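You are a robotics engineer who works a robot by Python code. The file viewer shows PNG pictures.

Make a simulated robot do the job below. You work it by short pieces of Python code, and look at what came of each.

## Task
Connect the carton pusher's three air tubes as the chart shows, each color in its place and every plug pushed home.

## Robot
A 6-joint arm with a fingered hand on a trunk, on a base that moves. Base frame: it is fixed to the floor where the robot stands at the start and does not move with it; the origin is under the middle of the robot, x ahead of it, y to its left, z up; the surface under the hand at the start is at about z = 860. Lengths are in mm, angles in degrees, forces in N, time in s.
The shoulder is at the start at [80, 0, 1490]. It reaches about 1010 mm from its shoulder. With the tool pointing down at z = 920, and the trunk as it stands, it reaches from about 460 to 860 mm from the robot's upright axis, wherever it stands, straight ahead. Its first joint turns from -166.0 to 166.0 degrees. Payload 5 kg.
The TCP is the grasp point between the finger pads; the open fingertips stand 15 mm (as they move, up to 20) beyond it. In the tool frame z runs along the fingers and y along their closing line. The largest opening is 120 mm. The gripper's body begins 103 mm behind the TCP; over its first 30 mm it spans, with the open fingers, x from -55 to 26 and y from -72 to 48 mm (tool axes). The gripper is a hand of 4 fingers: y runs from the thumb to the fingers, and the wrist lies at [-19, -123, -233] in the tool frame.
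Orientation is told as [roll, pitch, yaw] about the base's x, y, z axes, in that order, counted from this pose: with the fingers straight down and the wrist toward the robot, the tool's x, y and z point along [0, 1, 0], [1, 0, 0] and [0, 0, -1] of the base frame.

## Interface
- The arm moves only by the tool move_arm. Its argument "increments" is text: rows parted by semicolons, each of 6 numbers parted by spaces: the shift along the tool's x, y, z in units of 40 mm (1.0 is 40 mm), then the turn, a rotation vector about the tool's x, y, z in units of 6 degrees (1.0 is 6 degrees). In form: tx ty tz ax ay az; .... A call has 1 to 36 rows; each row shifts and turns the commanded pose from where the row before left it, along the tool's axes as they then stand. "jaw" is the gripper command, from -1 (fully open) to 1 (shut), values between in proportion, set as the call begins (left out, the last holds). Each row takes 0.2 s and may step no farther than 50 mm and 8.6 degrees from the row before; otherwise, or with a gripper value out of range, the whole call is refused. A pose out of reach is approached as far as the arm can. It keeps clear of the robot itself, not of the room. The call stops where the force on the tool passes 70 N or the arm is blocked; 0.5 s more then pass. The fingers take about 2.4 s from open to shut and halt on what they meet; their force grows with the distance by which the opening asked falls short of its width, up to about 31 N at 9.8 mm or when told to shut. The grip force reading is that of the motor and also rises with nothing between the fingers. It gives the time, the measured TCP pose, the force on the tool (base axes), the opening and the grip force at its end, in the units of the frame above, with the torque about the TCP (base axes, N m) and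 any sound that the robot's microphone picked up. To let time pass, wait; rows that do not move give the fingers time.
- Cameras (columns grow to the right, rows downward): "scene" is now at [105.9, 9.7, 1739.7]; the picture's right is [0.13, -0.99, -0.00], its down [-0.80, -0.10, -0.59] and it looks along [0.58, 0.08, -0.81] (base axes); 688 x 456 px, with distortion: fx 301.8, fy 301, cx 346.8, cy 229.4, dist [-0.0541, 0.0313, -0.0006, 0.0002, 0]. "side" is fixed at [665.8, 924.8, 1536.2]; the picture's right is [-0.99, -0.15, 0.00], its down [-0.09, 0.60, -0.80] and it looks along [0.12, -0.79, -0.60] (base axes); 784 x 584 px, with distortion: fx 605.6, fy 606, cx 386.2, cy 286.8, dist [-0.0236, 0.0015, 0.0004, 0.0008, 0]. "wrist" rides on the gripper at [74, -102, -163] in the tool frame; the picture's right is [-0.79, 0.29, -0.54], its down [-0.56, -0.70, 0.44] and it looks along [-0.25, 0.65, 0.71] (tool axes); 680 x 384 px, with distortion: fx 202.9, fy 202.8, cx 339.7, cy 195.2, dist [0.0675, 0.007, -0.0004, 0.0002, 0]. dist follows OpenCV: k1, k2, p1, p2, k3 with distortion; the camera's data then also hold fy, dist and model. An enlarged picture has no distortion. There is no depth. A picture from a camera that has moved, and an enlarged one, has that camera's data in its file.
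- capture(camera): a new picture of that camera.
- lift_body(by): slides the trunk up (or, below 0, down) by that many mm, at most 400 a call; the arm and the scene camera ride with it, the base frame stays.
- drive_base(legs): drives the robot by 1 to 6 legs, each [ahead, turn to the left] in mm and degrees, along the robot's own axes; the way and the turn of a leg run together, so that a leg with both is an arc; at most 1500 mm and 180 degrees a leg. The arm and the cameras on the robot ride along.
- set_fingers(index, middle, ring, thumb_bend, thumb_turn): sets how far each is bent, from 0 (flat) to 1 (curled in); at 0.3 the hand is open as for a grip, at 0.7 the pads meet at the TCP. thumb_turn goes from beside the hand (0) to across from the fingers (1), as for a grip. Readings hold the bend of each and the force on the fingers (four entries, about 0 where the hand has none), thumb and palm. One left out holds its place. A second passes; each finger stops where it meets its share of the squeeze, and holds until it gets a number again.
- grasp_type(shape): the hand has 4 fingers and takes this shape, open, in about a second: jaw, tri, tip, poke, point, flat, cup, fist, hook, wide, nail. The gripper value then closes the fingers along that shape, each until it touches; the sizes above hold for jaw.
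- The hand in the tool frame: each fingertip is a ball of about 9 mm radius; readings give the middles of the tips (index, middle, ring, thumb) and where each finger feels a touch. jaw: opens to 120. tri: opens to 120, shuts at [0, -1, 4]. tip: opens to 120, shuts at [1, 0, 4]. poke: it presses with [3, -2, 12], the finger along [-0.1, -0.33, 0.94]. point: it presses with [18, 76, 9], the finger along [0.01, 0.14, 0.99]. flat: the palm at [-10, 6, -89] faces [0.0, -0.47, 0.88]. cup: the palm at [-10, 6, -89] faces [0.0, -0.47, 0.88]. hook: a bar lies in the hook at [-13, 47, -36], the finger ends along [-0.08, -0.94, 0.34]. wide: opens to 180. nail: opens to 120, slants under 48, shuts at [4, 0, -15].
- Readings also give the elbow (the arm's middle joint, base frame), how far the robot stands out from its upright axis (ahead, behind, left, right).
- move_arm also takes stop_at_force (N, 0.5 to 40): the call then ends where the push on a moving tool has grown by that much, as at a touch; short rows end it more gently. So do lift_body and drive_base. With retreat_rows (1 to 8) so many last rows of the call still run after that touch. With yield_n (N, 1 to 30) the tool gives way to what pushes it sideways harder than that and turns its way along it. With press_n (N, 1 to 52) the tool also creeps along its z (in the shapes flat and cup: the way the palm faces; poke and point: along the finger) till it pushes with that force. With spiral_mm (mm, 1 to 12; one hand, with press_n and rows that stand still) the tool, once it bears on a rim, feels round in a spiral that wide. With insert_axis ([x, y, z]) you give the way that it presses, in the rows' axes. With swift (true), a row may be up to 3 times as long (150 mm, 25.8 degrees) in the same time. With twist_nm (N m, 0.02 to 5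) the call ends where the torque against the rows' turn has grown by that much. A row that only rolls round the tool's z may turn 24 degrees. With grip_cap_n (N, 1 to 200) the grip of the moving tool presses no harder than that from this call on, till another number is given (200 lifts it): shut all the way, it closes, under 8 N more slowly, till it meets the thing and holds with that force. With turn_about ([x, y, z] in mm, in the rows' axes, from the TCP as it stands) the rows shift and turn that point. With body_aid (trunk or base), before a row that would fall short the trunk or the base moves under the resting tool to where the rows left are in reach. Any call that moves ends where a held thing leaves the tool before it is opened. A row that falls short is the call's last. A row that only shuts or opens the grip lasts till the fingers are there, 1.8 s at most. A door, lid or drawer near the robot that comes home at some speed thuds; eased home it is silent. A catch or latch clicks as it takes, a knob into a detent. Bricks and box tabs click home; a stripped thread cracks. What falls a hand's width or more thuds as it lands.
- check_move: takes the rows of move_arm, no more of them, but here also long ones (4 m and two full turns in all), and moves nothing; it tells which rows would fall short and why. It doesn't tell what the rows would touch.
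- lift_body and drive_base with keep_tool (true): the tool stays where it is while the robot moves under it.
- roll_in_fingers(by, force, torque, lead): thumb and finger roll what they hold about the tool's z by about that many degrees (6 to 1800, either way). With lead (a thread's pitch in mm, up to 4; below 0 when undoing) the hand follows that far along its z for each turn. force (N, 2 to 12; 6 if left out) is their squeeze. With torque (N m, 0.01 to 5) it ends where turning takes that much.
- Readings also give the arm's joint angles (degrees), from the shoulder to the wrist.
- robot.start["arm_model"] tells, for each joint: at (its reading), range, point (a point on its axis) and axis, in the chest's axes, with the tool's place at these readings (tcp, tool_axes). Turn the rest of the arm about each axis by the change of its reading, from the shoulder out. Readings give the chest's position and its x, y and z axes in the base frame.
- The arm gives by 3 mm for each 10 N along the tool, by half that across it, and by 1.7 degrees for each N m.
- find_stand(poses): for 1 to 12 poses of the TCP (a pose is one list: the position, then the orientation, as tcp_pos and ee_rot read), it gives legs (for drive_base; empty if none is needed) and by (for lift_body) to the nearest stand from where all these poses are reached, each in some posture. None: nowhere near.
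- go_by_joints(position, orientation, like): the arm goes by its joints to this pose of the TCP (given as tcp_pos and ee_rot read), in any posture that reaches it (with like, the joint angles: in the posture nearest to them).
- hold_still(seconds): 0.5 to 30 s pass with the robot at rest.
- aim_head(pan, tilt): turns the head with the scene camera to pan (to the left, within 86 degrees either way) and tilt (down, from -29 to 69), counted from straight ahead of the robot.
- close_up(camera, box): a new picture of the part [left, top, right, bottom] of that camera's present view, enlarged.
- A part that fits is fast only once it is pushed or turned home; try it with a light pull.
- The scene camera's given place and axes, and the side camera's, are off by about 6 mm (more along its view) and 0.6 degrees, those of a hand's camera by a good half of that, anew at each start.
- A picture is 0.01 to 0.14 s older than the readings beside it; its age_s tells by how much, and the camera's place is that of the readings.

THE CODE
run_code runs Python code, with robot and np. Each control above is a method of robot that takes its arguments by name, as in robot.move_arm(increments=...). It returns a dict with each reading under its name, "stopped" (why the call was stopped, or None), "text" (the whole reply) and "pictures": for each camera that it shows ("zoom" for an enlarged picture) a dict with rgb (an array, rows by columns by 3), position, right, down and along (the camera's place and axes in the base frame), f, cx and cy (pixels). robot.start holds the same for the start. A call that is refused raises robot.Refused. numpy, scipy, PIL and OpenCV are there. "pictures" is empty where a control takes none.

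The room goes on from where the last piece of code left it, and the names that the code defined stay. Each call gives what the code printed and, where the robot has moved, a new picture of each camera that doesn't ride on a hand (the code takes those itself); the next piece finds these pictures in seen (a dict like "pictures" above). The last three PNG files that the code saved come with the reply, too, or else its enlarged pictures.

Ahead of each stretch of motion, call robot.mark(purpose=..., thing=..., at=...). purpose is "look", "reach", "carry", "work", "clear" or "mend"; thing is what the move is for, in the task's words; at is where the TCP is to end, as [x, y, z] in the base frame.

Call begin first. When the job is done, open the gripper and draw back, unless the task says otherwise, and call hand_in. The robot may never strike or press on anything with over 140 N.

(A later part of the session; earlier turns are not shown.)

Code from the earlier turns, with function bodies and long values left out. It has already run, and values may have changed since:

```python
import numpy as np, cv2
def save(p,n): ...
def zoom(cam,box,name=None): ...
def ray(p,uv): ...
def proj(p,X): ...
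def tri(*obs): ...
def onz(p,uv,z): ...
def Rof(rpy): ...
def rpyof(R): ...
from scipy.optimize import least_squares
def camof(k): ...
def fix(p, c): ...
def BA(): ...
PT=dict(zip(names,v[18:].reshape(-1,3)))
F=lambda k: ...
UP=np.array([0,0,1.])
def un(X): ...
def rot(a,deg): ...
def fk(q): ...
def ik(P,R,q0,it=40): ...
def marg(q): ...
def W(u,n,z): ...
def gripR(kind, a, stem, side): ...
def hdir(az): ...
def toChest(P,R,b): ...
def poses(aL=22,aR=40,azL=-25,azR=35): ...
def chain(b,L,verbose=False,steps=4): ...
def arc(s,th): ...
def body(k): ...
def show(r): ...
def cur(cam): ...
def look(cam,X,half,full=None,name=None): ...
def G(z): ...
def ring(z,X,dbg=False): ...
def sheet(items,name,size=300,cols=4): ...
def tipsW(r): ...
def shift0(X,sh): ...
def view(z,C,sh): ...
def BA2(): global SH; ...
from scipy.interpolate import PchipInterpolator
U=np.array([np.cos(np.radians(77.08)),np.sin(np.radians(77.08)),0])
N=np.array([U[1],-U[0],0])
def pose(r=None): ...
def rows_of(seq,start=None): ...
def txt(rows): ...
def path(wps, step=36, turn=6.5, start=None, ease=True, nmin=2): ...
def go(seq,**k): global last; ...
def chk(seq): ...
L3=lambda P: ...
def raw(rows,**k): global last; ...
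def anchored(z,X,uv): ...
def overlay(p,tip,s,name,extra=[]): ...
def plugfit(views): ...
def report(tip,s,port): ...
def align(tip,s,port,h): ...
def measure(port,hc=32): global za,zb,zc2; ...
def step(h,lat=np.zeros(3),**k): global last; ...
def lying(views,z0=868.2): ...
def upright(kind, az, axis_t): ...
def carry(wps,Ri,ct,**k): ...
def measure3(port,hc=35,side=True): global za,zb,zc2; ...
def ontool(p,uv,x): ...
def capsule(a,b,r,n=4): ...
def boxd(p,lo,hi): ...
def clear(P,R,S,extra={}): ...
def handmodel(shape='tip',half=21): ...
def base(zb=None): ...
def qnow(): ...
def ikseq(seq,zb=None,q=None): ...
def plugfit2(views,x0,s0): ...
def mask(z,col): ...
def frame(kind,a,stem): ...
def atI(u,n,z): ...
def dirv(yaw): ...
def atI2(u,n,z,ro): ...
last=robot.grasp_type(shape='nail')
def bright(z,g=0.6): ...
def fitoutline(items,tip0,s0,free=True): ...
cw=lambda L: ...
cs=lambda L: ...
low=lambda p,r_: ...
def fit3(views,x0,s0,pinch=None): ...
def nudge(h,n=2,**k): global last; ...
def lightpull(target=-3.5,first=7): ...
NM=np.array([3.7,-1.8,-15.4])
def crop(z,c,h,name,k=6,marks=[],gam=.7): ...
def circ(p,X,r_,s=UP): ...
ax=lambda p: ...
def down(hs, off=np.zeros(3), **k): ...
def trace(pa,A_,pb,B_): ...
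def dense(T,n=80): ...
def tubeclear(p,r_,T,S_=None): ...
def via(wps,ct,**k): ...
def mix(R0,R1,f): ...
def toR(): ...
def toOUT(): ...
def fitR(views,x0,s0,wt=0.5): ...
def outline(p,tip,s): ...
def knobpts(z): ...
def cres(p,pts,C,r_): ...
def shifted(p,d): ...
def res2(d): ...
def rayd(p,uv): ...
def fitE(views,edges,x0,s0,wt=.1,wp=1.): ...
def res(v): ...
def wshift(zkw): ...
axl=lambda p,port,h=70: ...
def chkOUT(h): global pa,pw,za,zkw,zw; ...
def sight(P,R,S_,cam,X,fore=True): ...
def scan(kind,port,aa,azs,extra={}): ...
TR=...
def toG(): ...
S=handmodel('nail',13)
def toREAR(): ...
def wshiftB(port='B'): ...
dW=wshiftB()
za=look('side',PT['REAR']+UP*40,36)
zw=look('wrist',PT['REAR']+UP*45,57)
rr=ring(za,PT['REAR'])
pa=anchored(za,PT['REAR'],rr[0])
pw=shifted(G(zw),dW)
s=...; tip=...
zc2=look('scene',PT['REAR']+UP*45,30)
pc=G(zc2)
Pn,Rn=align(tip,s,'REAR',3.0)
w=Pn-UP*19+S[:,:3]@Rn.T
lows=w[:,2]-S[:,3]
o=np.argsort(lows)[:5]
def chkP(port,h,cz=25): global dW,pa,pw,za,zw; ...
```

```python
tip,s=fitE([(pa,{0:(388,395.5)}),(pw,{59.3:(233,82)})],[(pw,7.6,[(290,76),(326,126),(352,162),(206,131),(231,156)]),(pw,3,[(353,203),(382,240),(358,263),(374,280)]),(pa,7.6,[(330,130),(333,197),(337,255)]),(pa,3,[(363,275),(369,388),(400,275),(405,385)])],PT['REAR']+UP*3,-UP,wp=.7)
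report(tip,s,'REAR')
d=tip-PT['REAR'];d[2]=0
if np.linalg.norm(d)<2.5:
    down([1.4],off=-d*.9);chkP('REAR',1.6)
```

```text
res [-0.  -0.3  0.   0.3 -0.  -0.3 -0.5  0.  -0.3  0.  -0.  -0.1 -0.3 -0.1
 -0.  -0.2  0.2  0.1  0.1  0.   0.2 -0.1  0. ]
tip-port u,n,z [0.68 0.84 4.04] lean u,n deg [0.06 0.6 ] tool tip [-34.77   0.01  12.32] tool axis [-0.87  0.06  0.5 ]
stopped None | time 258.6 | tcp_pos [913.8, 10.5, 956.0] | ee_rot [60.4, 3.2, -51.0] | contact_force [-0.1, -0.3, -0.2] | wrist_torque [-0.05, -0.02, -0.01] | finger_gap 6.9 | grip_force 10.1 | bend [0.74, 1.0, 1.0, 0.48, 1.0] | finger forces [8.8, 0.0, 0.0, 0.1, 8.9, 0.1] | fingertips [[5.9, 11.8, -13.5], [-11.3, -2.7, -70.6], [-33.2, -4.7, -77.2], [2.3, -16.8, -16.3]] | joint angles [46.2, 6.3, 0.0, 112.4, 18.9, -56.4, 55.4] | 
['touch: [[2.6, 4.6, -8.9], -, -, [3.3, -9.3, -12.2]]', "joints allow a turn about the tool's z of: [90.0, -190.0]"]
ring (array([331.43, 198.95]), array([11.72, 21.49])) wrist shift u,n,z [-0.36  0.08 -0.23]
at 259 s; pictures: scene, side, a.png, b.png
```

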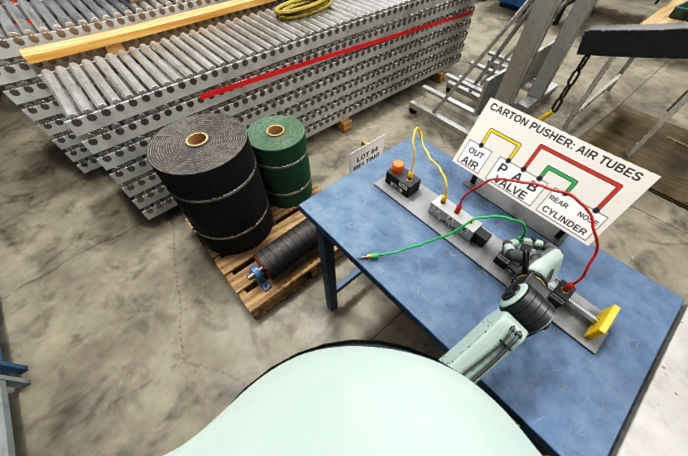

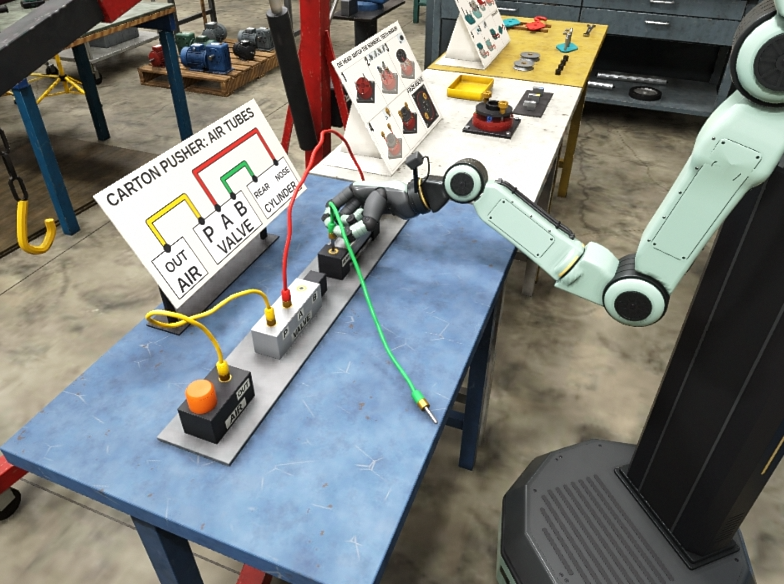

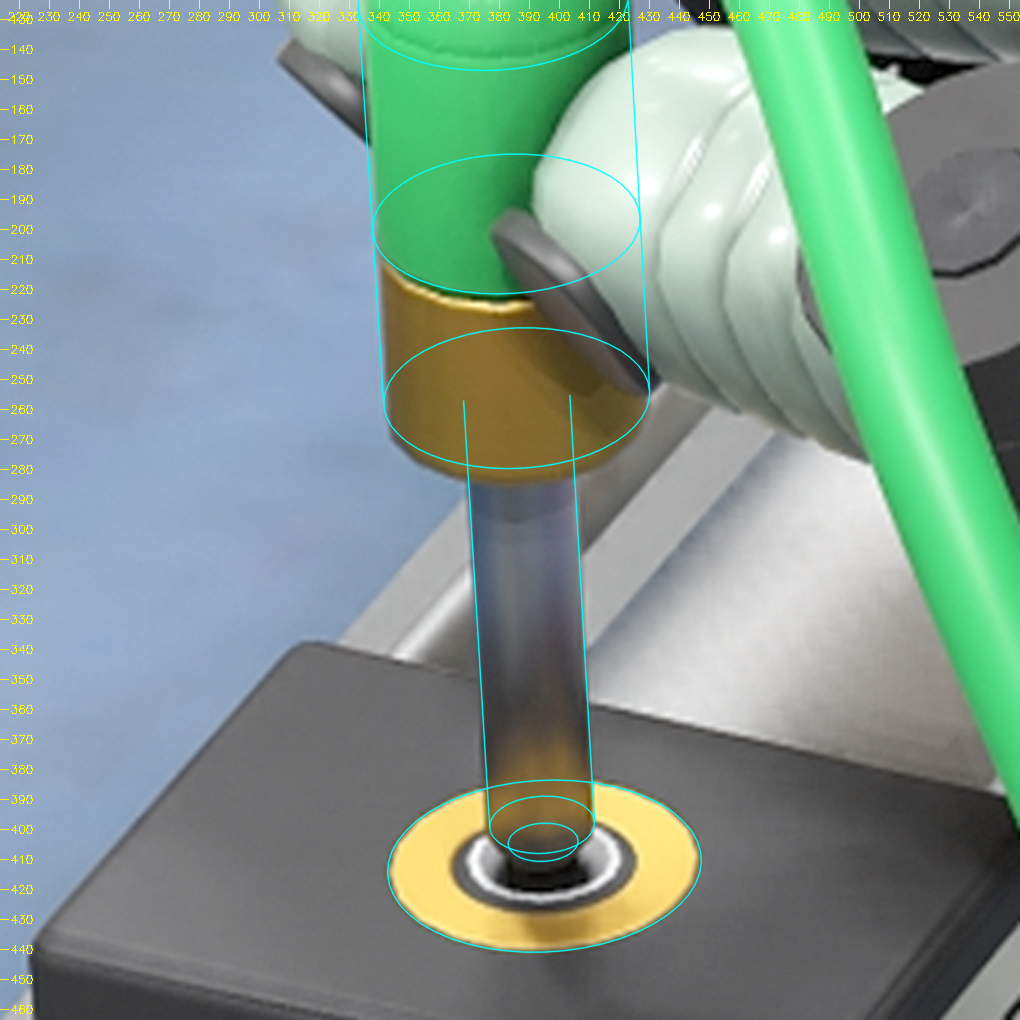

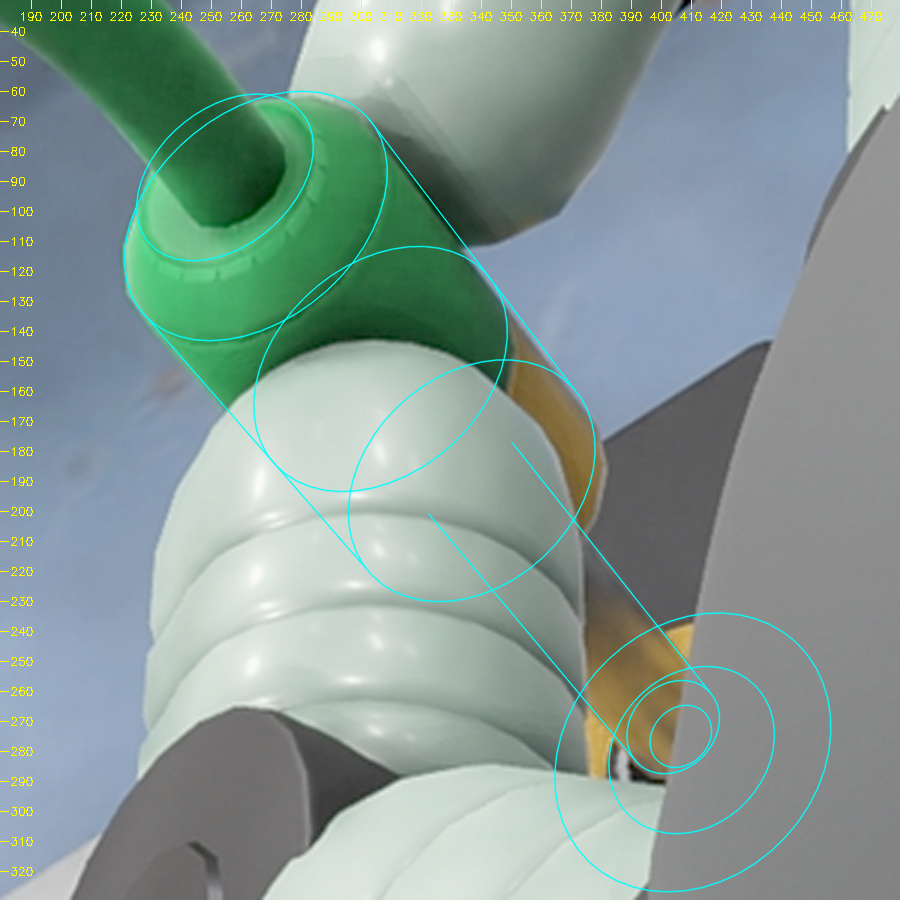

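```python
robot.mark(purpose='work',thing='green plug into cylinder port REAR',at=L3(pose()[0]-UP*30))
z0=pose()[0][2]
down([.8,1.8,3,4.5,6.5,8.5,10.5,12.5,14.5,16.5,18],stop_at_force=3.5)
went=z0-pose()[0][2];print('went',went)
if went>9 and max(last['finger forces'][1:3])<.6:
    down([2,3.8,5.5],stop_at_force=9);print('went',z0-pose()[0][2])
za=look('side',PT['REAR']+UP*22,40,name='a.png');zc2=look('scene',PT['REAR']+UP*20-U*30,36,name='c.png')
print([(h,proj(G(za),PT['REAR']+UP*h+U*6.7-N*3.4).round()) for h in(0,12,14,16,18)])
```

```text
stopped stopped in row 11: the force on the tool changed by as much as was asked; the commanded pose now lies on the row's line, as far along as the tool got | time 261.3 | tcp_pos [912.2, 10.7, 944.4] | ee_rot [60.4, 3.2, -51.0] | contact_force [1.0, -0.5, 0.3] | wrist_torque [0.0, -0.05, 0.02] | finger_gap 7.2 | grip_force 15.5 | bend [0.74, 1.0, 1.0, 0.48, 1.0] | finger forces [13.5, 0.0, 0.0, 0.0, 12.8, 0.0] | fingertips [[5.3, 11.1, -14.3], [-11.3, -2.7, -70.6], [-33.2, -4.7, -77.2], [3.0, -15.7, -15.6]] | joint angles [46.3, 5.6, 0.0, 111.0, 19.3, -54.5, 54.6] | 
['touch: [[1.4, 5.7, -7.4], -, -, [1.8, -8.8, -10.5]]', "joints allow a turn about the tool's z of: [90.0, -190.0]", "stopped in row 11: the force on the tool changed by as much as was asked; the commanded pose now lies on the row's line, as far along as the tool got"]
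went 11.600000000000023
stopped None | time 262.4 | tcp_pos [913.8, 11.1, 939.8] | ee_rot [60.5, 3.0, -51.0] | contact_force [-1.5, -1.7, 3.3] | wrist_torque [-0.06, -0.02, 0.01] | finger_gap 6.2 | grip_force 21.6 | bend [0.74, 1.0, 1.0, 0.48, 1.0] | finger forces [20.6, 0.0, 0.0, 0.1, 20.7, 0.0] | fingertips [[5.0, 10.7, -14.7], [-11.3, -2.7, -70.6], [-33.2, -4.7, -77.2], [3.7, -15.8, -15.6]] | joint angles [46.2, 5.5, 0.0, 110.4, 19.5, -53.6, 54.4] | 
['touch: [[0.0, 5.1, -7.7], -, -, [1.5, -10.1, -8.5]]', "joints allow a turn about the tool's z of: [90.0, -190.0]"]
went 16.200000000000045
[(0, array([396., 413.])), (12, array([393., 360.])), (14, array([393., 351.])), (16, array([392., 342.])), (18, array([391., 333.]))]
at 263 s; pictures: scene, side, a.png, c.png
```

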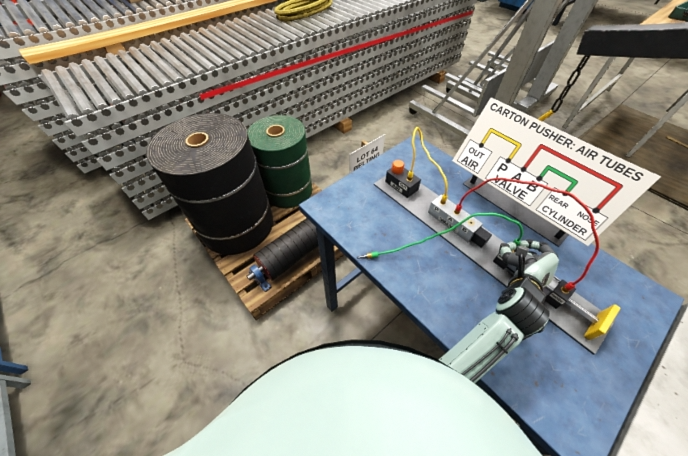

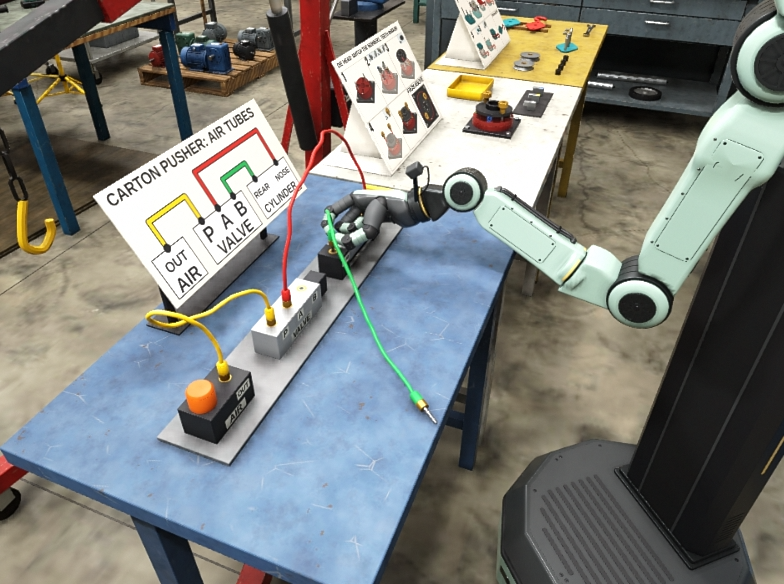

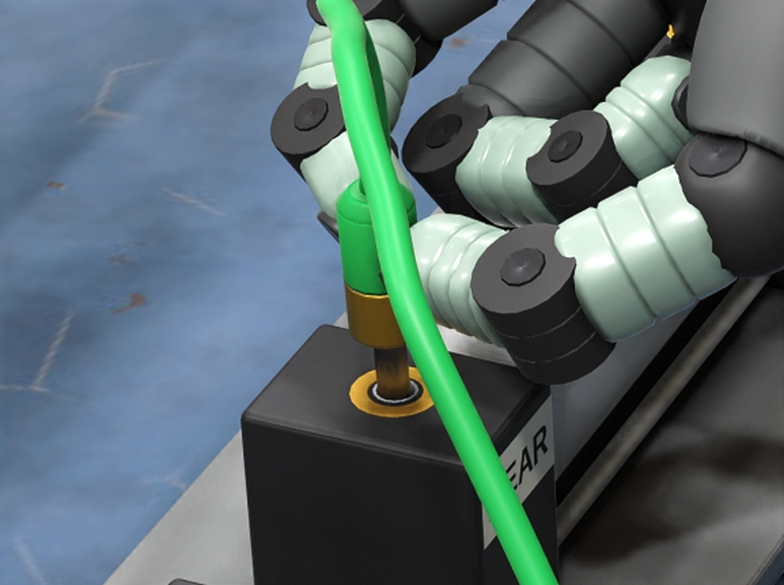

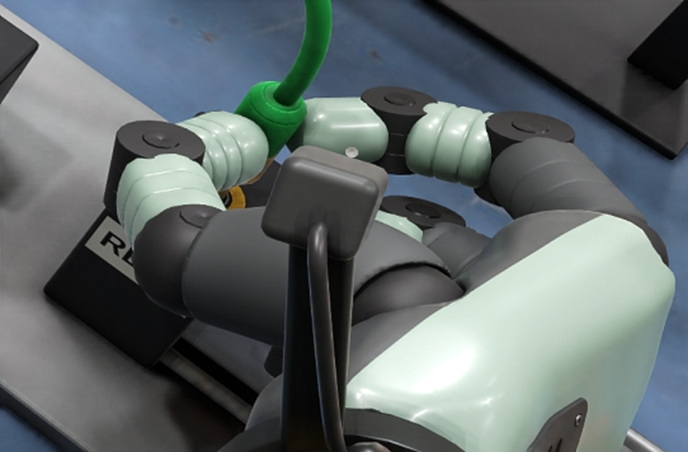

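```python
robot.mark(purpose='work',thing='green plug into cylinder port REAR',at=L3(PT['REAR']+UP*6))
P,R=pose()
raw([np.r_[R.T@UP*1.5/40,0,0,0]],jaw=0.6)
raw([np.zeros(6)],jaw=0.6)
Rr=gripR('R',54,-UP,hdir(52));Pr=PT['REAR']+UP*32.5-Rr@NM
seq=via([(PT['REAR']+UP*32.5,Rr)],NM,step=10,turn=6)
go(seq)
za=look('side',PT['REAR']+UP*25,40,name='a.png');zw=look('wrist',PT['REAR']+UP*25,57,name='b.png');zc2=look('scene',PT['REAR']+UP*25,30,name='c.png')
f=np.array(last['fingertips']);P,R=pose();print(un(P+R@f[0]),un(P+R@f[3]),un(P+R@NM))
for z in(za,zw,zc2): print([proj(G(z),P+R@f[i]).round() for i in(0,3)],proj(G(z),PT['REAR']+UP*44).round())
```

```text
stopped None | time 263.7 | tcp_pos [911.6, 12.3, 939.2] | ee_rot [60.4, 3.3, -50.9] | contact_force [-1.3, -1.0, -0.7] | wrist_torque [0.0, -0.02, 0.03] | finger_gap 8.1 | grip_force 0.2 | bend [0.74, 1.0, 1.0, 0.48, 1.0] | finger forces [0.9, 0.1, 0.0, 0.0, 1.0, 0.0] | fingertips [[9.0, 11.8, -14.7], [-11.3, -2.7, -70.6], [-33.2, -4.7, -77.2], [5.2, -17.3, -15.9]] | joint angles [46.2, 5.4, 0.0, 110.6, 19.4, -53.9, 54.5] | 
['touch: [[9.3, 3.9, -11.8], -, -, [6.7, -9.6, -12.5]]', "joints allow a turn about the tool's z of: [90.0, -190.0]"]
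stopped None | time 264.6 | tcp_pos [912.1, 12.8, 939.5] | ee_rot [60.4, 3.1, -51.0] | contact_force [0.2, -0.6, 0.4] | wrist_torque [0.02, 0.02, 0.01] | finger_gap 24.9 | grip_force 0.1 | bend [0.72, 0.93, 0.95, 0.48, 1.0] | finger forces [0.1, 0.0, 0.1, 0.0, 0.0, 0.1] | fingertips [[4.0, 21.7, -14.3], [-12.1, -4.2, -55.8], [-33.0, -8.1, -67.1], [3.0, -22.7, -15.9]] | joint angles [46.1, 5.5, 0.0, 110.6, 19.4, -53.9, 54.5] | 
['mean force: [-0.24, 0.15, -0.06]', "joints allow a turn about the tool's z of: [90.0, -190.0]"]
err [ 1.83 -0.64  0.65] [ 0.28 -0.03 -0.18]
stopped None | time 266.5 | tcp_pos [914.1, 10.1, 937.3] | ee_rot [36.2, 0.2, -51.1] | contact_force [-0.7, -1.2, 0.5] | wrist_torque [-0.02, 0.0, -0.03] | finger_gap 24.2 | grip_force 0.1 | bend [0.72, 0.93, 0.95, 0.48, 1.0] | finger forces [0.0, 0.0, 0.0, 0.0, 0.0, 0.1] | fingertips [[4.0, 21.7, -14.3], [-12.1, -4.2, -55.8], [-33.0, -8.1, -67.1], [3.0, -22.7, -15.9]] | joint angles [39.4, 13.7, 0.0, 112.3, -1.3, -76.2, 52.1] | 
["joints allow a turn about the tool's z of: [60.0, -160.0]"]
[-189.08   20.74  951.13] [-163.02  -15.24  951.98] [-175.26    1.72  951.92]
[array([320., 199.]), array([431., 301.])] [384. 204.]
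[array([368.,  42.]), array([299., 277.])] [335. 127.]
[array([457., 197.]), array([271., 210.])] [376. 180.]
at 266 s; pictures: scene, side, a.png, b.png, c.png
```

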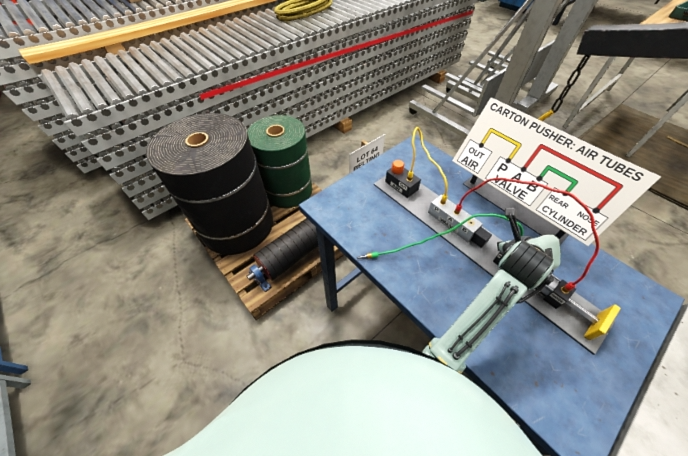

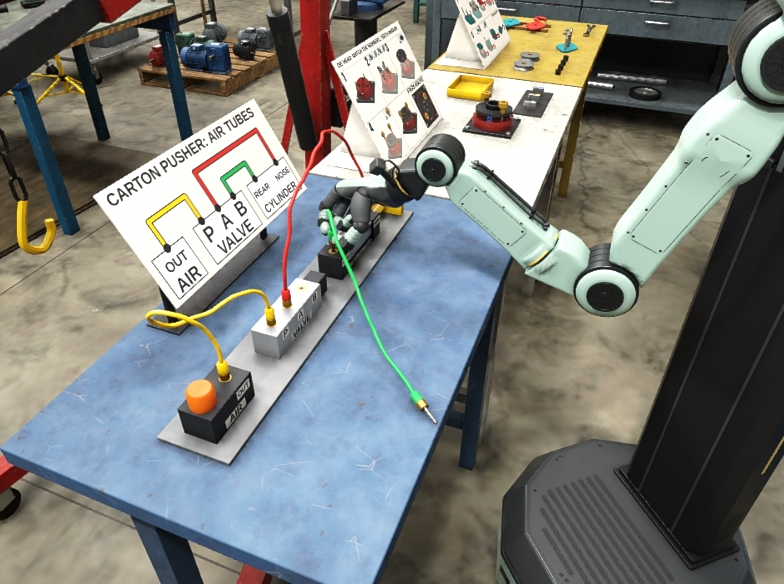

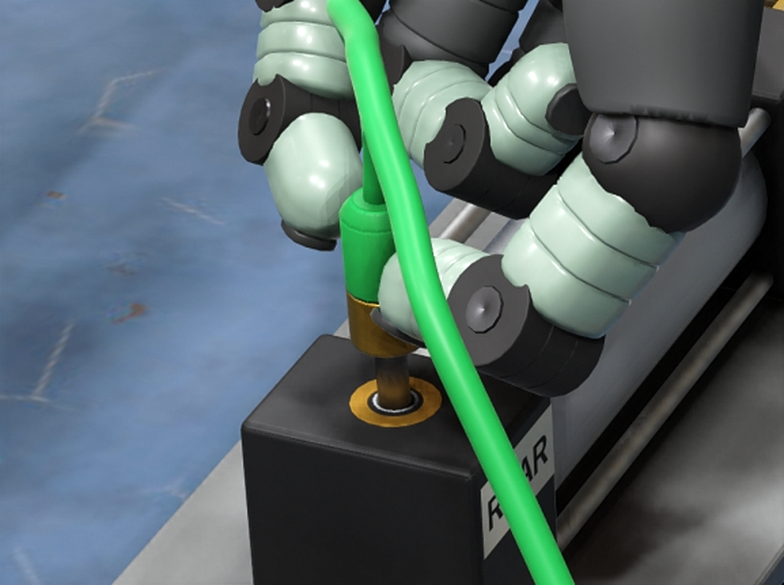

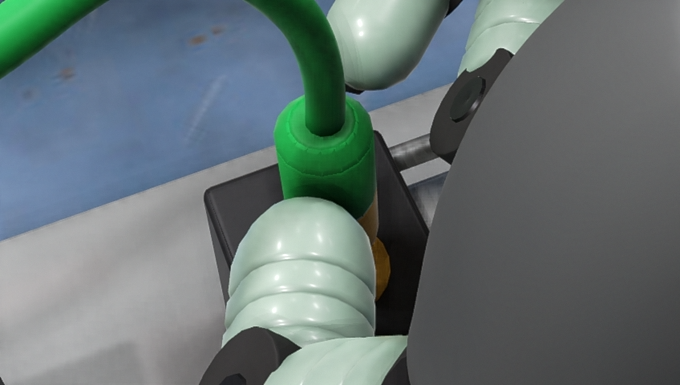

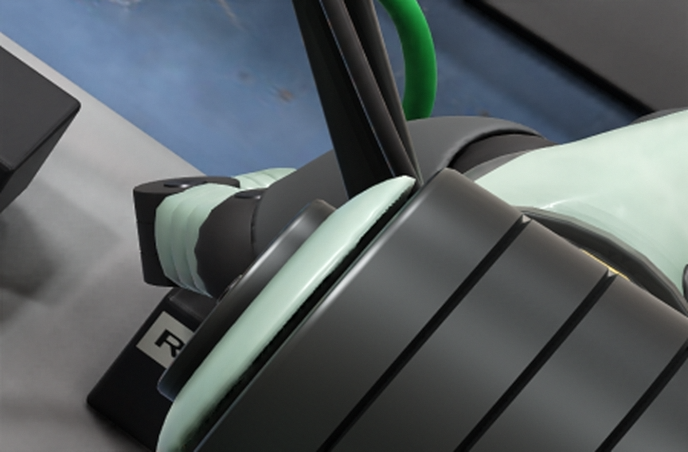

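```python
P,R=pose()
raw([np.r_[R.T@(U*1.0-N*.4)/40,0,0,0]],jaw=1,grip_cap_n=27)
if last['grip_force']<18: raw([np.zeros(6)],jaw=1)
P,R=pose();dn=R.T@-UP;z0=P[2]
if last['grip_force']>16:
    raw([np.zeros(6)]*13,press_n=19,insert_axis=[float(x) for x in dn])
    print('went',z0-pose()[0][2])
za=look('side',PT['REAR']+UP*18,36,name='a.png');zw=look('wrist',PT['REAR']+UP*14,57,name='b.png')
```

```text
stopped None | time 267.2 | tcp_pos [912.9, 9.6, 936.6] | ee_rot [36.3, 0.2, -51.1] | contact_force [-0.9, 0.6, -0.9] | wrist_torque [0.0, 0.01, 0.01] | finger_gap 14.1 | grip_force 0.0 | bend [0.74, 0.93, 0.95, 0.48, 1.0] | finger forces [0.0, 0.0, 0.0, 0.0, 0.1, 0.1] | fingertips [[5.3, 12.8, -14.1], [-12.1, -4.2, -55.8], [-33.0, -8.1, -67.1], [2.1, -20.4, -16.9]] | joint angles [39.3, 13.5, 0.0, 112.4, -1.4, -76.1, 52.1] | 
["joints allow a turn about the tool's z of: [60.0, -160.0]"]
stopped None | time 268.2 | tcp_pos [913.2, 9.2, 936.2] | ee_rot [36.3, 0.1, -51.1] | contact_force [0.4, -0.8, -0.6] | wrist_torque [0.0, -0.02, -0.01] | finger_gap 6.0 | grip_force 27.0 | bend [0.75, 0.97, 0.99, 0.48, 1.0] | finger forces [23.3, 0.1, 0.0, 0.0, 22.2, 0.0] | fingertips [[6.1, 9.9, -14.3], [-11.8, -3.3, -64.2], [-33.3, -8.1, -71.9], [2.6, -17.0, -17.2]] | joint angles [39.3, 13.5, 0.0, 112.4, -1.4, -76.0, 52.1] | 
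['mean force: [1.0, -1.01, -0.09]', 'touch: [[1.7, 3.3, -8.9], -, -, [1.9, -11.0, -12.3]]', "joints allow a turn about the tool's z of: [60.0, -160.0]"]
stopped None | time 271.2 | tcp_pos [914.1, 9.5, 919.2] | ee_rot [36.3, -0.6, -51.0] | contact_force [-1.0, -0.3, 18.8] | wrist_torque [-0.03, 0.05, 0.01] | finger_gap 7.4 | grip_force 27.1 | bend [0.75, 1.0, 1.0, 0.48, 1.0] | finger forces [30.8, 0.0, 0.0, 0.1, 30.8, 0.1] | fingertips [[6.1, 9.9, -14.3], [-11.5, -3.4, -69.1], [-32.9, -5.3, -78.1], [2.5, -17.5, -17.6]] | joint angles [39.3, 12.3, 0.0, 110.4, -1.5, -72.4, 51.9] | 
['mean force: [0.19, -0.84, 11.42]', 'touch: [[2.3, 2.4, -9.6], -, -, [1.6, -11.0, -11.1]]', "joints allow a turn about the tool's z of: [70.0, -170.0]", 'heard: snap']
went 17.0
at 271 s; pictures: scene, side, a.png, b.png
```

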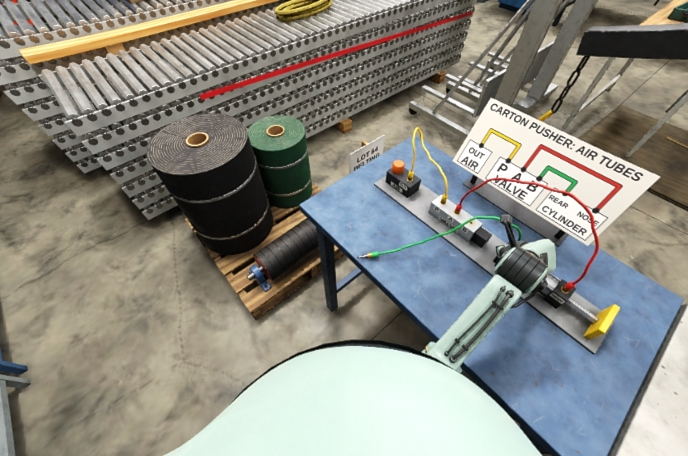

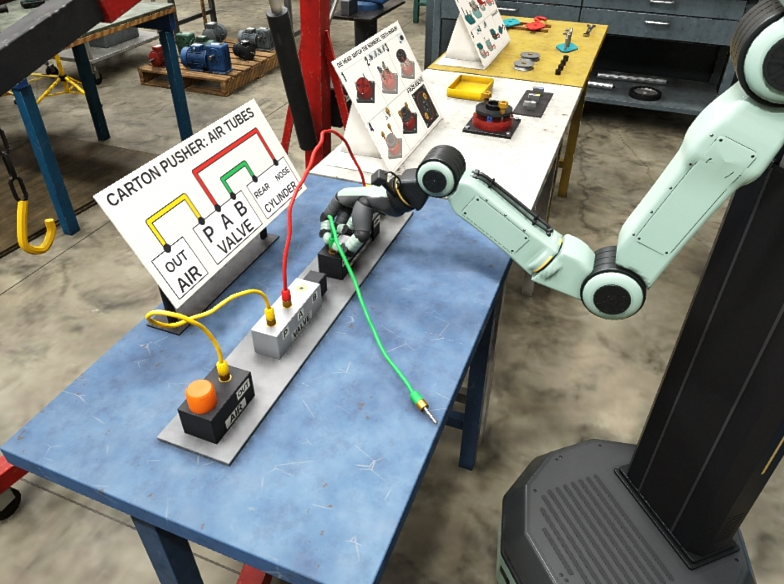

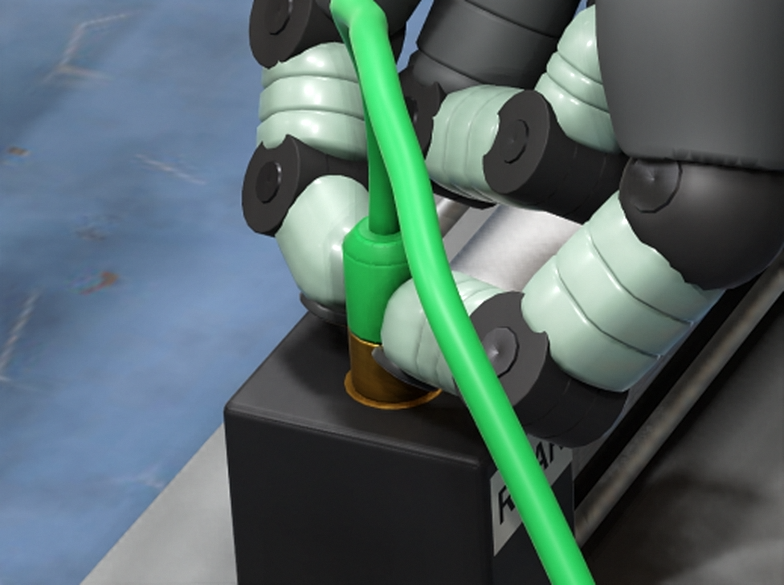

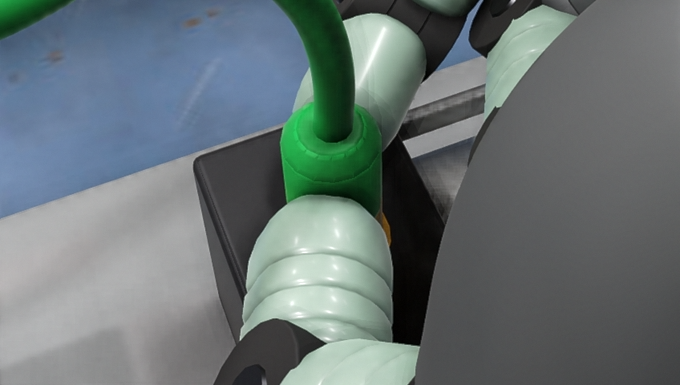

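```python
robot.mark(purpose='work',thing='green plug in cylinder port REAR, light pull',at=L3(pose()[0]+UP*4))
f=lightpull(first=10)
za=look('side',PT['REAR']+UP*18,36,name='b.png')
XL=W(75,-270,868)
zr=look('scene',XL,26,name='c.png');zs2=look('side',XL,45,name='a.png')
```

```text
dz 10 tcp z 919.6 [-1.3, -2.7, 2.7] [] [25.5, 0.0, 0.0, 0.0, 25.0, 0.0]
dz 2.604 tcp z 920.8 [0.9, -3.0, 0.9] [] [25.2, 0.0, 0.0, 0.1, 22.1, 0.0]
dz 1.848 tcp z 921.1 [2.3, -2.7, -0.4] [] [24.1, 0.0, 0.0, 0.1, 21.4, 0.1]
dz 1.302 tcp z 922.3 [1.7, -1.5, 0.6] [] [23.7, 0.0, 0.0, 0.0, 21.1, 0.0]
dz 1.7219999999999998 tcp z 922.7 [-0.4, -2.5, 0.2] [] [23.2, 0.1, 0.0, 0.1, 21.3, 0.0]
dz 1.554 tcp z 922.5 [0.3, -3.5, -2.7] [] [21.9, 0.1, 0.0, 0.0, 20.8, 0.0]
dz 1.0 tcp z 923.9 [-2.5, -1.3, -6.0] [] [20.8, 0.0, 0.1, 0.0, 22.2, 0.0]
at 276 s; pictures: scene, side, b.png, c.png, a.png
```

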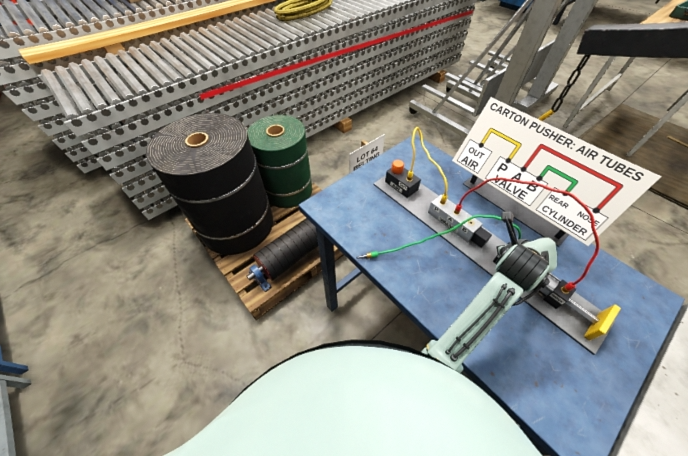

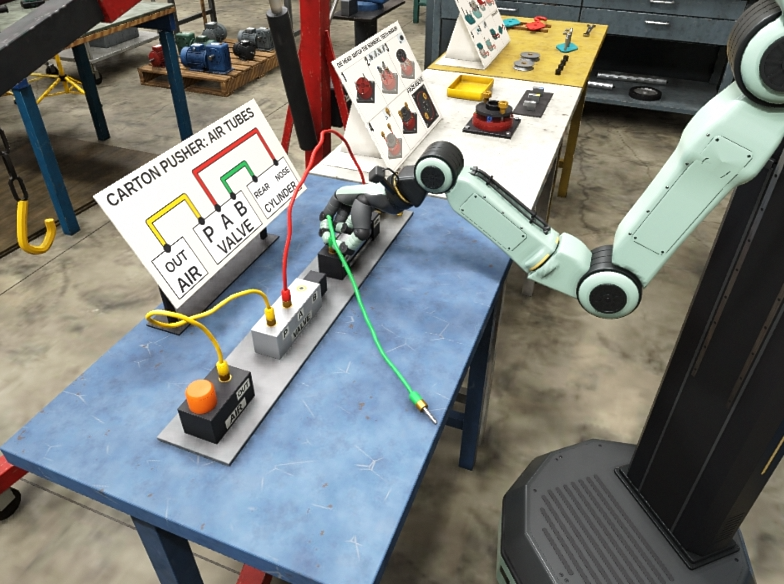

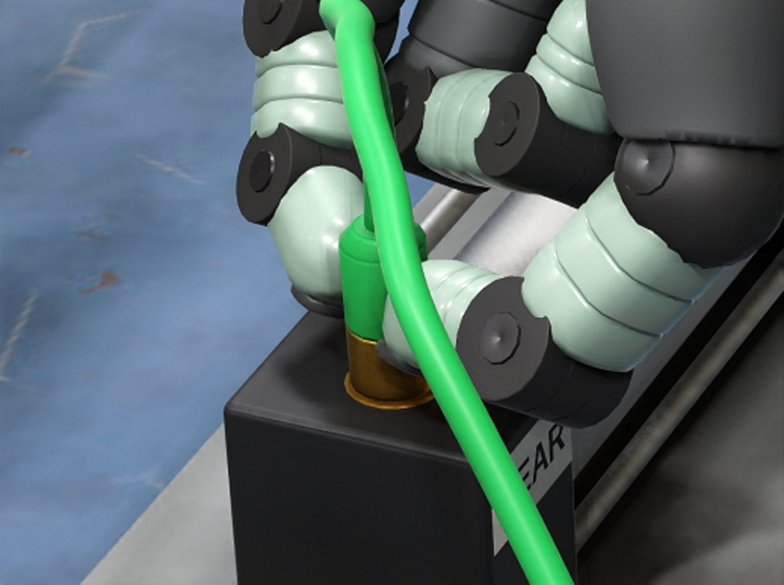

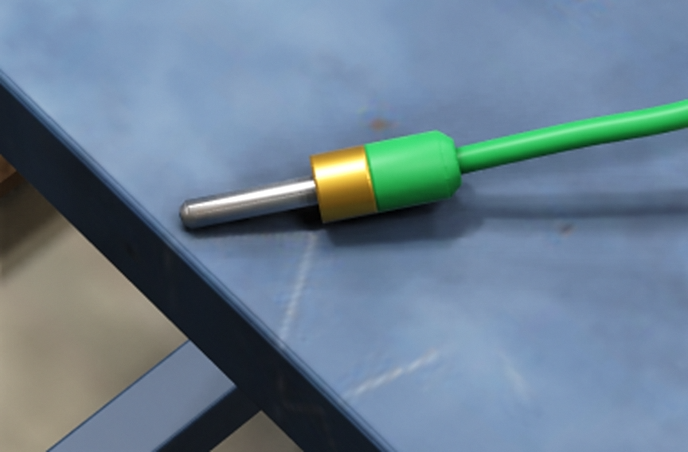

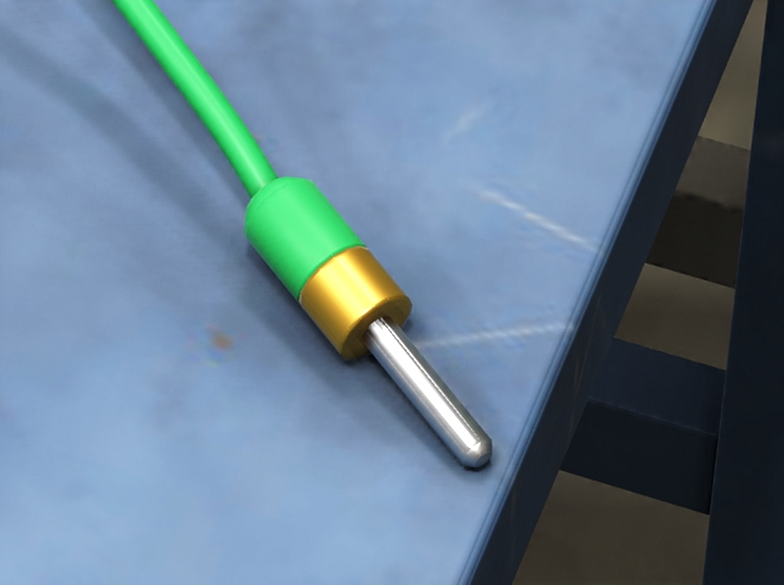

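```python
views=[(G(zr),{0:(184,215),29.8:(320,189),59.3:(457,161)}),(G(zs2),{0:(479,455),29.8:(378,330),59.3:(268,192)})]
t3,s3=plugfit2(views,W(90,-290,865),dirv(-45));print(un(t3),np.degrees(np.arctan2(s3@N,s3@U)),np.degrees(np.arcsin(s3[2])))
sd=fix(cur('side'),'side');sc=fix(cur('scene'),'scene')
def trace2(pa,A_,pb,B_,n=150):
    def dn_(Q):
        Q=np.array(Q,float);s=np.r_[0,np.cumsum(np.linalg.norm(np.diff(Q,axis=0),axis=1))];return PchipInterpolator(s,Q)(np.linspace(0,s[-1],n))
    Bd=dn_(B_);D=[rayd(pb,q) for q in Bd];out=[]
    for i,uv in enumerate(A_):
        d1=rayd(pa,uv);best=None
        for j,d2 in enumerate(D):
            k=np.linalg.lstsq(np.c_[d1,-d2],pb['position']-pa['position'],rcond=None)[0];X1=pa['position']+k[0]*d1;X2=pb['position']+k[1]*d2;e=np.linalg.norm(X1-X2)+abs(j/n-(i+.5)/len(A_))*6
            if best is None or e<best[0]: best=(e,(X1+X2)/2)
        out.append(best[1]);print(un(best[1]).round(),round(best[0],1))
    return np.array(out)
TG=trace2(sd,[(333,235),(348,268),(362,302),(376,338),(388,360),(402,380)],sc,[(510,220),(490,217),(470,218),(455,230),(437,237),(420,242),(400,248),(378,254)])
TG=dense(np.r_[[PT['REAR']+UP*30,PT['REAR']+UP*55],TG,[t3-59*s3]])
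c=t3-47*s3;print('c',un(c));S=handmodel('nail',22)
for a in(12,16,20,24):
    Rg=frame('L',a,s3);Pg=c-Rg@NM;w=Pg+S[:,:3]@Rg.T;lows=w[:,2]-S[:,3];o=np.argsort(lows)[:5]
    print(a,[(np.round(un(w[i])[:2]).tolist(),float(round(lows[i],1))) for i in o],'tube',tubeclear(Pg,Rg,TG[:-4]),ikseq([(Pg+UP*40,Rg),(Pg,Rg)],q=[25,0,125,30,-90,0]))
```

```text
res [ 0.   0.4 -0.1  0.  -0.6  0.1 -0.2  0.1 -1.  -1.2  0.5  0.6]
[ 101.19 -293.89  864.13] -55.97609394762477 -10.051855322906352
[ -85.  -48. 1017.] 0.9
[-53. -89. 983.] 1.4
[ -26. -124.  943.] 1.1
[  10. -163.  909.] 1.7
[  32. -192.  892.] 1.3
[  54. -224.  880.] 0.7
c [  75.3  -255.54  872.33]
12 [([95.0, -242.0], 862.9), ([58.0, -267.0], 863.9), ([37.0, -279.0], 864.9), ([110.0, -232.0], 868.4), ([36.0, -279.0], 876.5)] tube 9.1 [(array([ 11.,   7., 124.,  17., -97., -18.]), np.float64(0.2)), (array([ 11.,   4., 120.,  17., -91., -20.]), np.float64(0.0))]
16 [([95.0, -242.0], 862.9), ([58.0, -267.0], 863.9), ([37.0, -279.0], 864.7), ([110.0, -232.0], 868.4), ([35.0, -278.0], 876.3)] tube 6.3 [(array([ 13.,   8., 123.,  21., -98., -17.]), np.float64(0.1)), (array([ 13.,   5., 119.,  21., -92., -19.]), np.float64(0.0))]
20 [([95.0, -242.0], 862.9), ([58.0, -266.0], 863.9), ([36.0, -279.0], 864.6), ([109.0, -231.0], 868.4), ([34.0, -277.0], 876.0)] tube 2.9 [(array([ 15.,   9., 121.,  25., -99., -15.]), np.float64(0.1)), (array([ 15.,   6., 117.,  25., -93., -18.]), np.float64(0.0))]
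24 [([95.0, -242.0], 862.9), ([58.0, -266.0], 863.8), ([36.0, -278.0], 864.4), ([109.0, -231.0], 868.3), ([34.0, -276.0], 875.6)] tube -0.5 [(array([ 16.,   9., 119.,  29., -99., -14.]), np.float64(0.1)), (array([ 16.,   6., 115.,  29., -93., -18.]), np.float64(0.0))]
at 276 s; pictures: none, as the robot has not moved
```

```python
Rg=frame('L',17,s3);Pg=c-Rg@NM
def toGL():
    P,R=pose();c0=P+R@NM
    return via([(c0-hdir(52)*16+UP*8,R),(c0-hdir(35)*50+UP*20,R),(W(-180,-125,962),mix(R,Rg,.2)),(W(-70,-222,950),mix(R,Rg,.62)),(c+UP*44-U*30-N*6,mix(R,Rg,.96)),(c+UP*22,Rg)],NM,step=36)
seq=toGL();chk(seq)
for p,r_ in seq: print(un(p+r_@NM).round(),low(p,r_),{k:v for k,v in clear(p,r_,S,{'REARplug':((-181,-6,918),(-169,6,950)),'NOSE':((-333,-8,918),(-317,8,960))}).items() if v<40},tubeclear(p,r_,TG),tubeclear(p,r_,TR))
print(np.array([q for q,e in ikseq(seq)])[::3])
```

```text
19 every row is in reach
fingertips at the last pose, as now bent (base frame): [[718.0, 318.0, 896.0], [725.0, 292.0, 949.0], [739.0, 274.0, 956.0], [702.0, 295.0, 899.0]]
[-184.   -4.  944.] 932.0 {'cyl': 13.0, 'REARplug': 5.0} 8.2 41.5
[-198.  -25.  955.] 942.7 {'cyl': 24.4, 'REARplug': 23.4} 26.6 41.0
[-205.  -56.  960.] 948.6 {'cyl': 33.0} 44.4 55.9
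[-199.  -87.  961.] 950.2 {} 55.5 79.1
[-186. -114.  962.] 950.1 {} 68.4 107.1
[-173. -135.  962.] 949.5 {} 75.5 126.7
[-159. -153.  961.] 948.3 {} 80.9 144.4
[-143. -171.  960.] 946.6 {} 85.0 163.2
[-126. -187.  958.] 944.4 {} 77.7 162.2
[-107. -201.  955.] 942.0 {} 67.0 159.0
[ -88. -213.  953.] 939.4 {} 59.0 158.4
[ -67. -223.  950.] 936.8 {} 53.6 160.0
[ -47. -232.  946.] 933.8 {} 49.7 165.1
[ -25. -240.  941.] 929.7 {} 47.1 167.2
[  -3. -248.  935.] 924.3 {} 43.9 167.3
[  20. -255.  927.] 917.3 {} 39.4 170.6
[  44. -261.  917.] 907.8 {} 29.5 178.6
[  65. -259.  903.] 893.4 {} 20.1 182.0
[  75. -256.  894.] 884.9 {} 18.6 183.3
[[ 40.  13. 112.  -1. -76.  51.]
 [ 46.   5. 126.   8. -82.  38.]
 [ 46.  -0. 134.  18. -87.  21.]
 [ 41.  -2. 137.  23. -91.   8.]
 [ 32.  -0. 135.  24. -96.  -2.]
 [ 21.   3. 130.  23. -99. -12.]
 [ 13.   7. 121.  22. -95. -17.]]
at 276 s; pictures: scene, side
```

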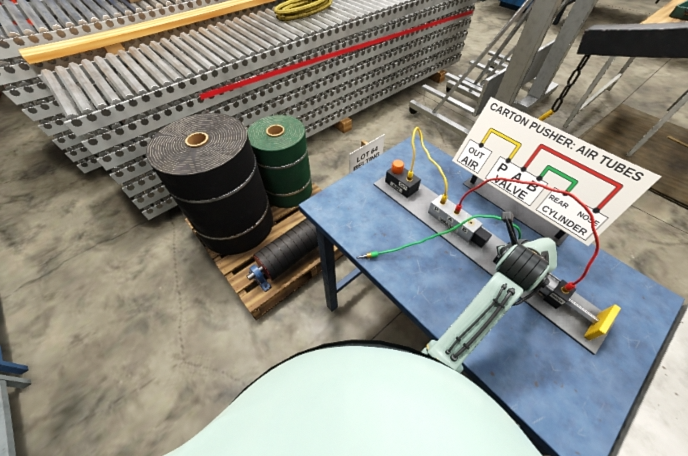

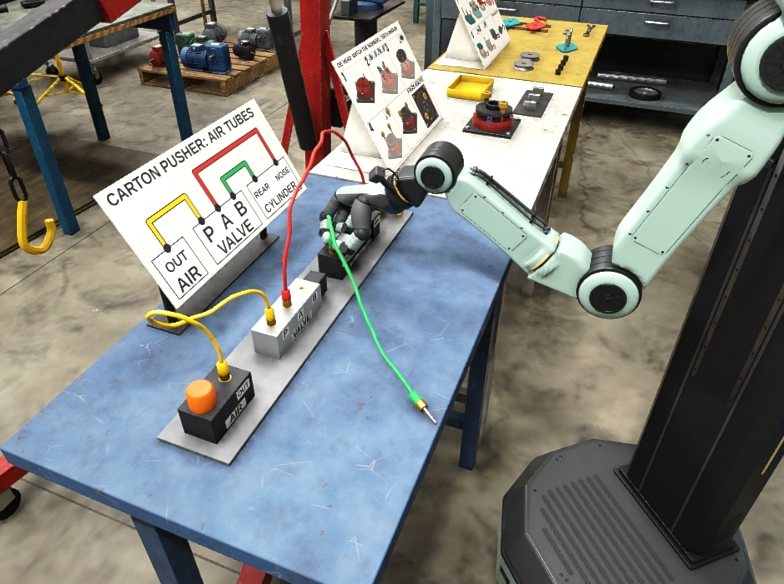

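```python
robot.mark(purpose='clear',thing='green plug in cylinder port REAR',at=L3(pose()[0]-hdir(35)*50+UP*20))
P,R=pose()
raw(rows_of([(P-UP*1.5,R),(P-UP*2.8,R)]),jaw=0.58)
raw([np.zeros(6)],jaw=0.58)
robot.mark(purpose='reach',thing='green tube, free plug',at=L3(Pg))
seq=toGL();go(seq)
cm=t3-30*s3
zb=look('wrist',cm,70,name='b.png');za=look('side',cm,50,name='a.png');zc2=look('scene',cm,32,name='c.png')
P,R=pose();f=np.array(last['fingertips'])
for z in(za,zb,zc2): print(z['cam'],[proj(G(z),t3-k*s3).round() for k in(0,29.8,59.3)],[proj(G(z),P+R@f[i]).round() for i in(0,3)])
```

```text
stopped None | time 276.7 | tcp_pos [913.6, 9.3, 926.1] | ee_rot [35.9, -0.2, -51.1] | contact_force [0.1, 0.6, -0.4] | wrist_torque [-0.03, 0.03, 0.01] | finger_gap 21.4 | grip_force 0.1 | bend [0.73, 0.99, 1.0, 0.48, 1.0] | finger forces [0.0, 0.0, 0.0, 0.0, 0.0, 0.0] | fingertips [[5.0, 17.6, -13.1], [-10.5, -2.7, -66.1], [-32.8, -6.6, -75.8], [0.6, -24.5, -16.2]] | joint angles [39.2, 12.9, 0.0, 111.3, -1.6, -74.5, 52.0] | 
["joints allow a turn about the tool's z of: [60.0, -170.0]"]
stopped None | time 277.4 | tcp_pos [912.8, 10.3, 924.8] | ee_rot [35.9, -0.1, -51.1] | contact_force [-0.1, -0.4, -0.2] | wrist_torque [0.0, -0.02, 0.01] | finger_gap 26.5 | grip_force 0.1 | bend [0.71, 0.93, 0.95, 0.48, 1.0] | finger forces [0.0, 0.1, 0.1, 0.0, 0.0, 0.0] | fingertips [[3.7, 21.5, -14.3], [-11.9, -4.6, -55.6], [-33.1, -8.7, -65.5], [3.2, -23.5, -16.6]] | joint angles [39.2, 12.9, 0.0, 111.3, -1.6, -74.5, 52.0] | 
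['mean force: [0.08, -0.02, 0.01]', "joints allow a turn about the tool's z of: [60.0, -170.0]"]
err [ 0.22 -0.97 -1.4 ] [-0.17  0.11  0.24]
stopped None | time 281.7 | tcp_pos [716.3, 308.3, 877.2] | ee_rot [6.9, 0.2, 43.3] | contact_force [-0.2, 0.0, -0.2] | wrist_torque [0.01, 0.01, 0.01] | finger_gap 25.7 | grip_force 0.1 | bend [0.71, 0.93, 0.95, 0.48, 1.0] | finger forces [0.1, 0.0, 0.0, 0.0, 0.1, 0.0] | fingertips [[3.7, 21.5, -14.3], [-11.9, -4.6, -55.6], [-33.1, -8.7, -65.5], [2.5, -21.6, -16.7]] | joint angles [13.4, 6.5, 0.0, 120.9, 22.1, -95.7, -17.9] | 
["joints allow a turn about the tool's z of: [80.0, -50.0]"]
side [array([485., 412.]), array([389., 292.]), array([298., 178.])] [array([238., 202.]), array([419.,  92.])]
wrist [array([202., 135.]), array([334., 193.]), array([464., 250.])] [array([486., 103.]), array([435., 286.])]
scene [array([236., 249.]), array([347., 226.]), array([456., 204.])] [array([402., 101.]), array([440., 235.])]
at 282 s; pictures: scene, side, b.png, a.png, c.png
```

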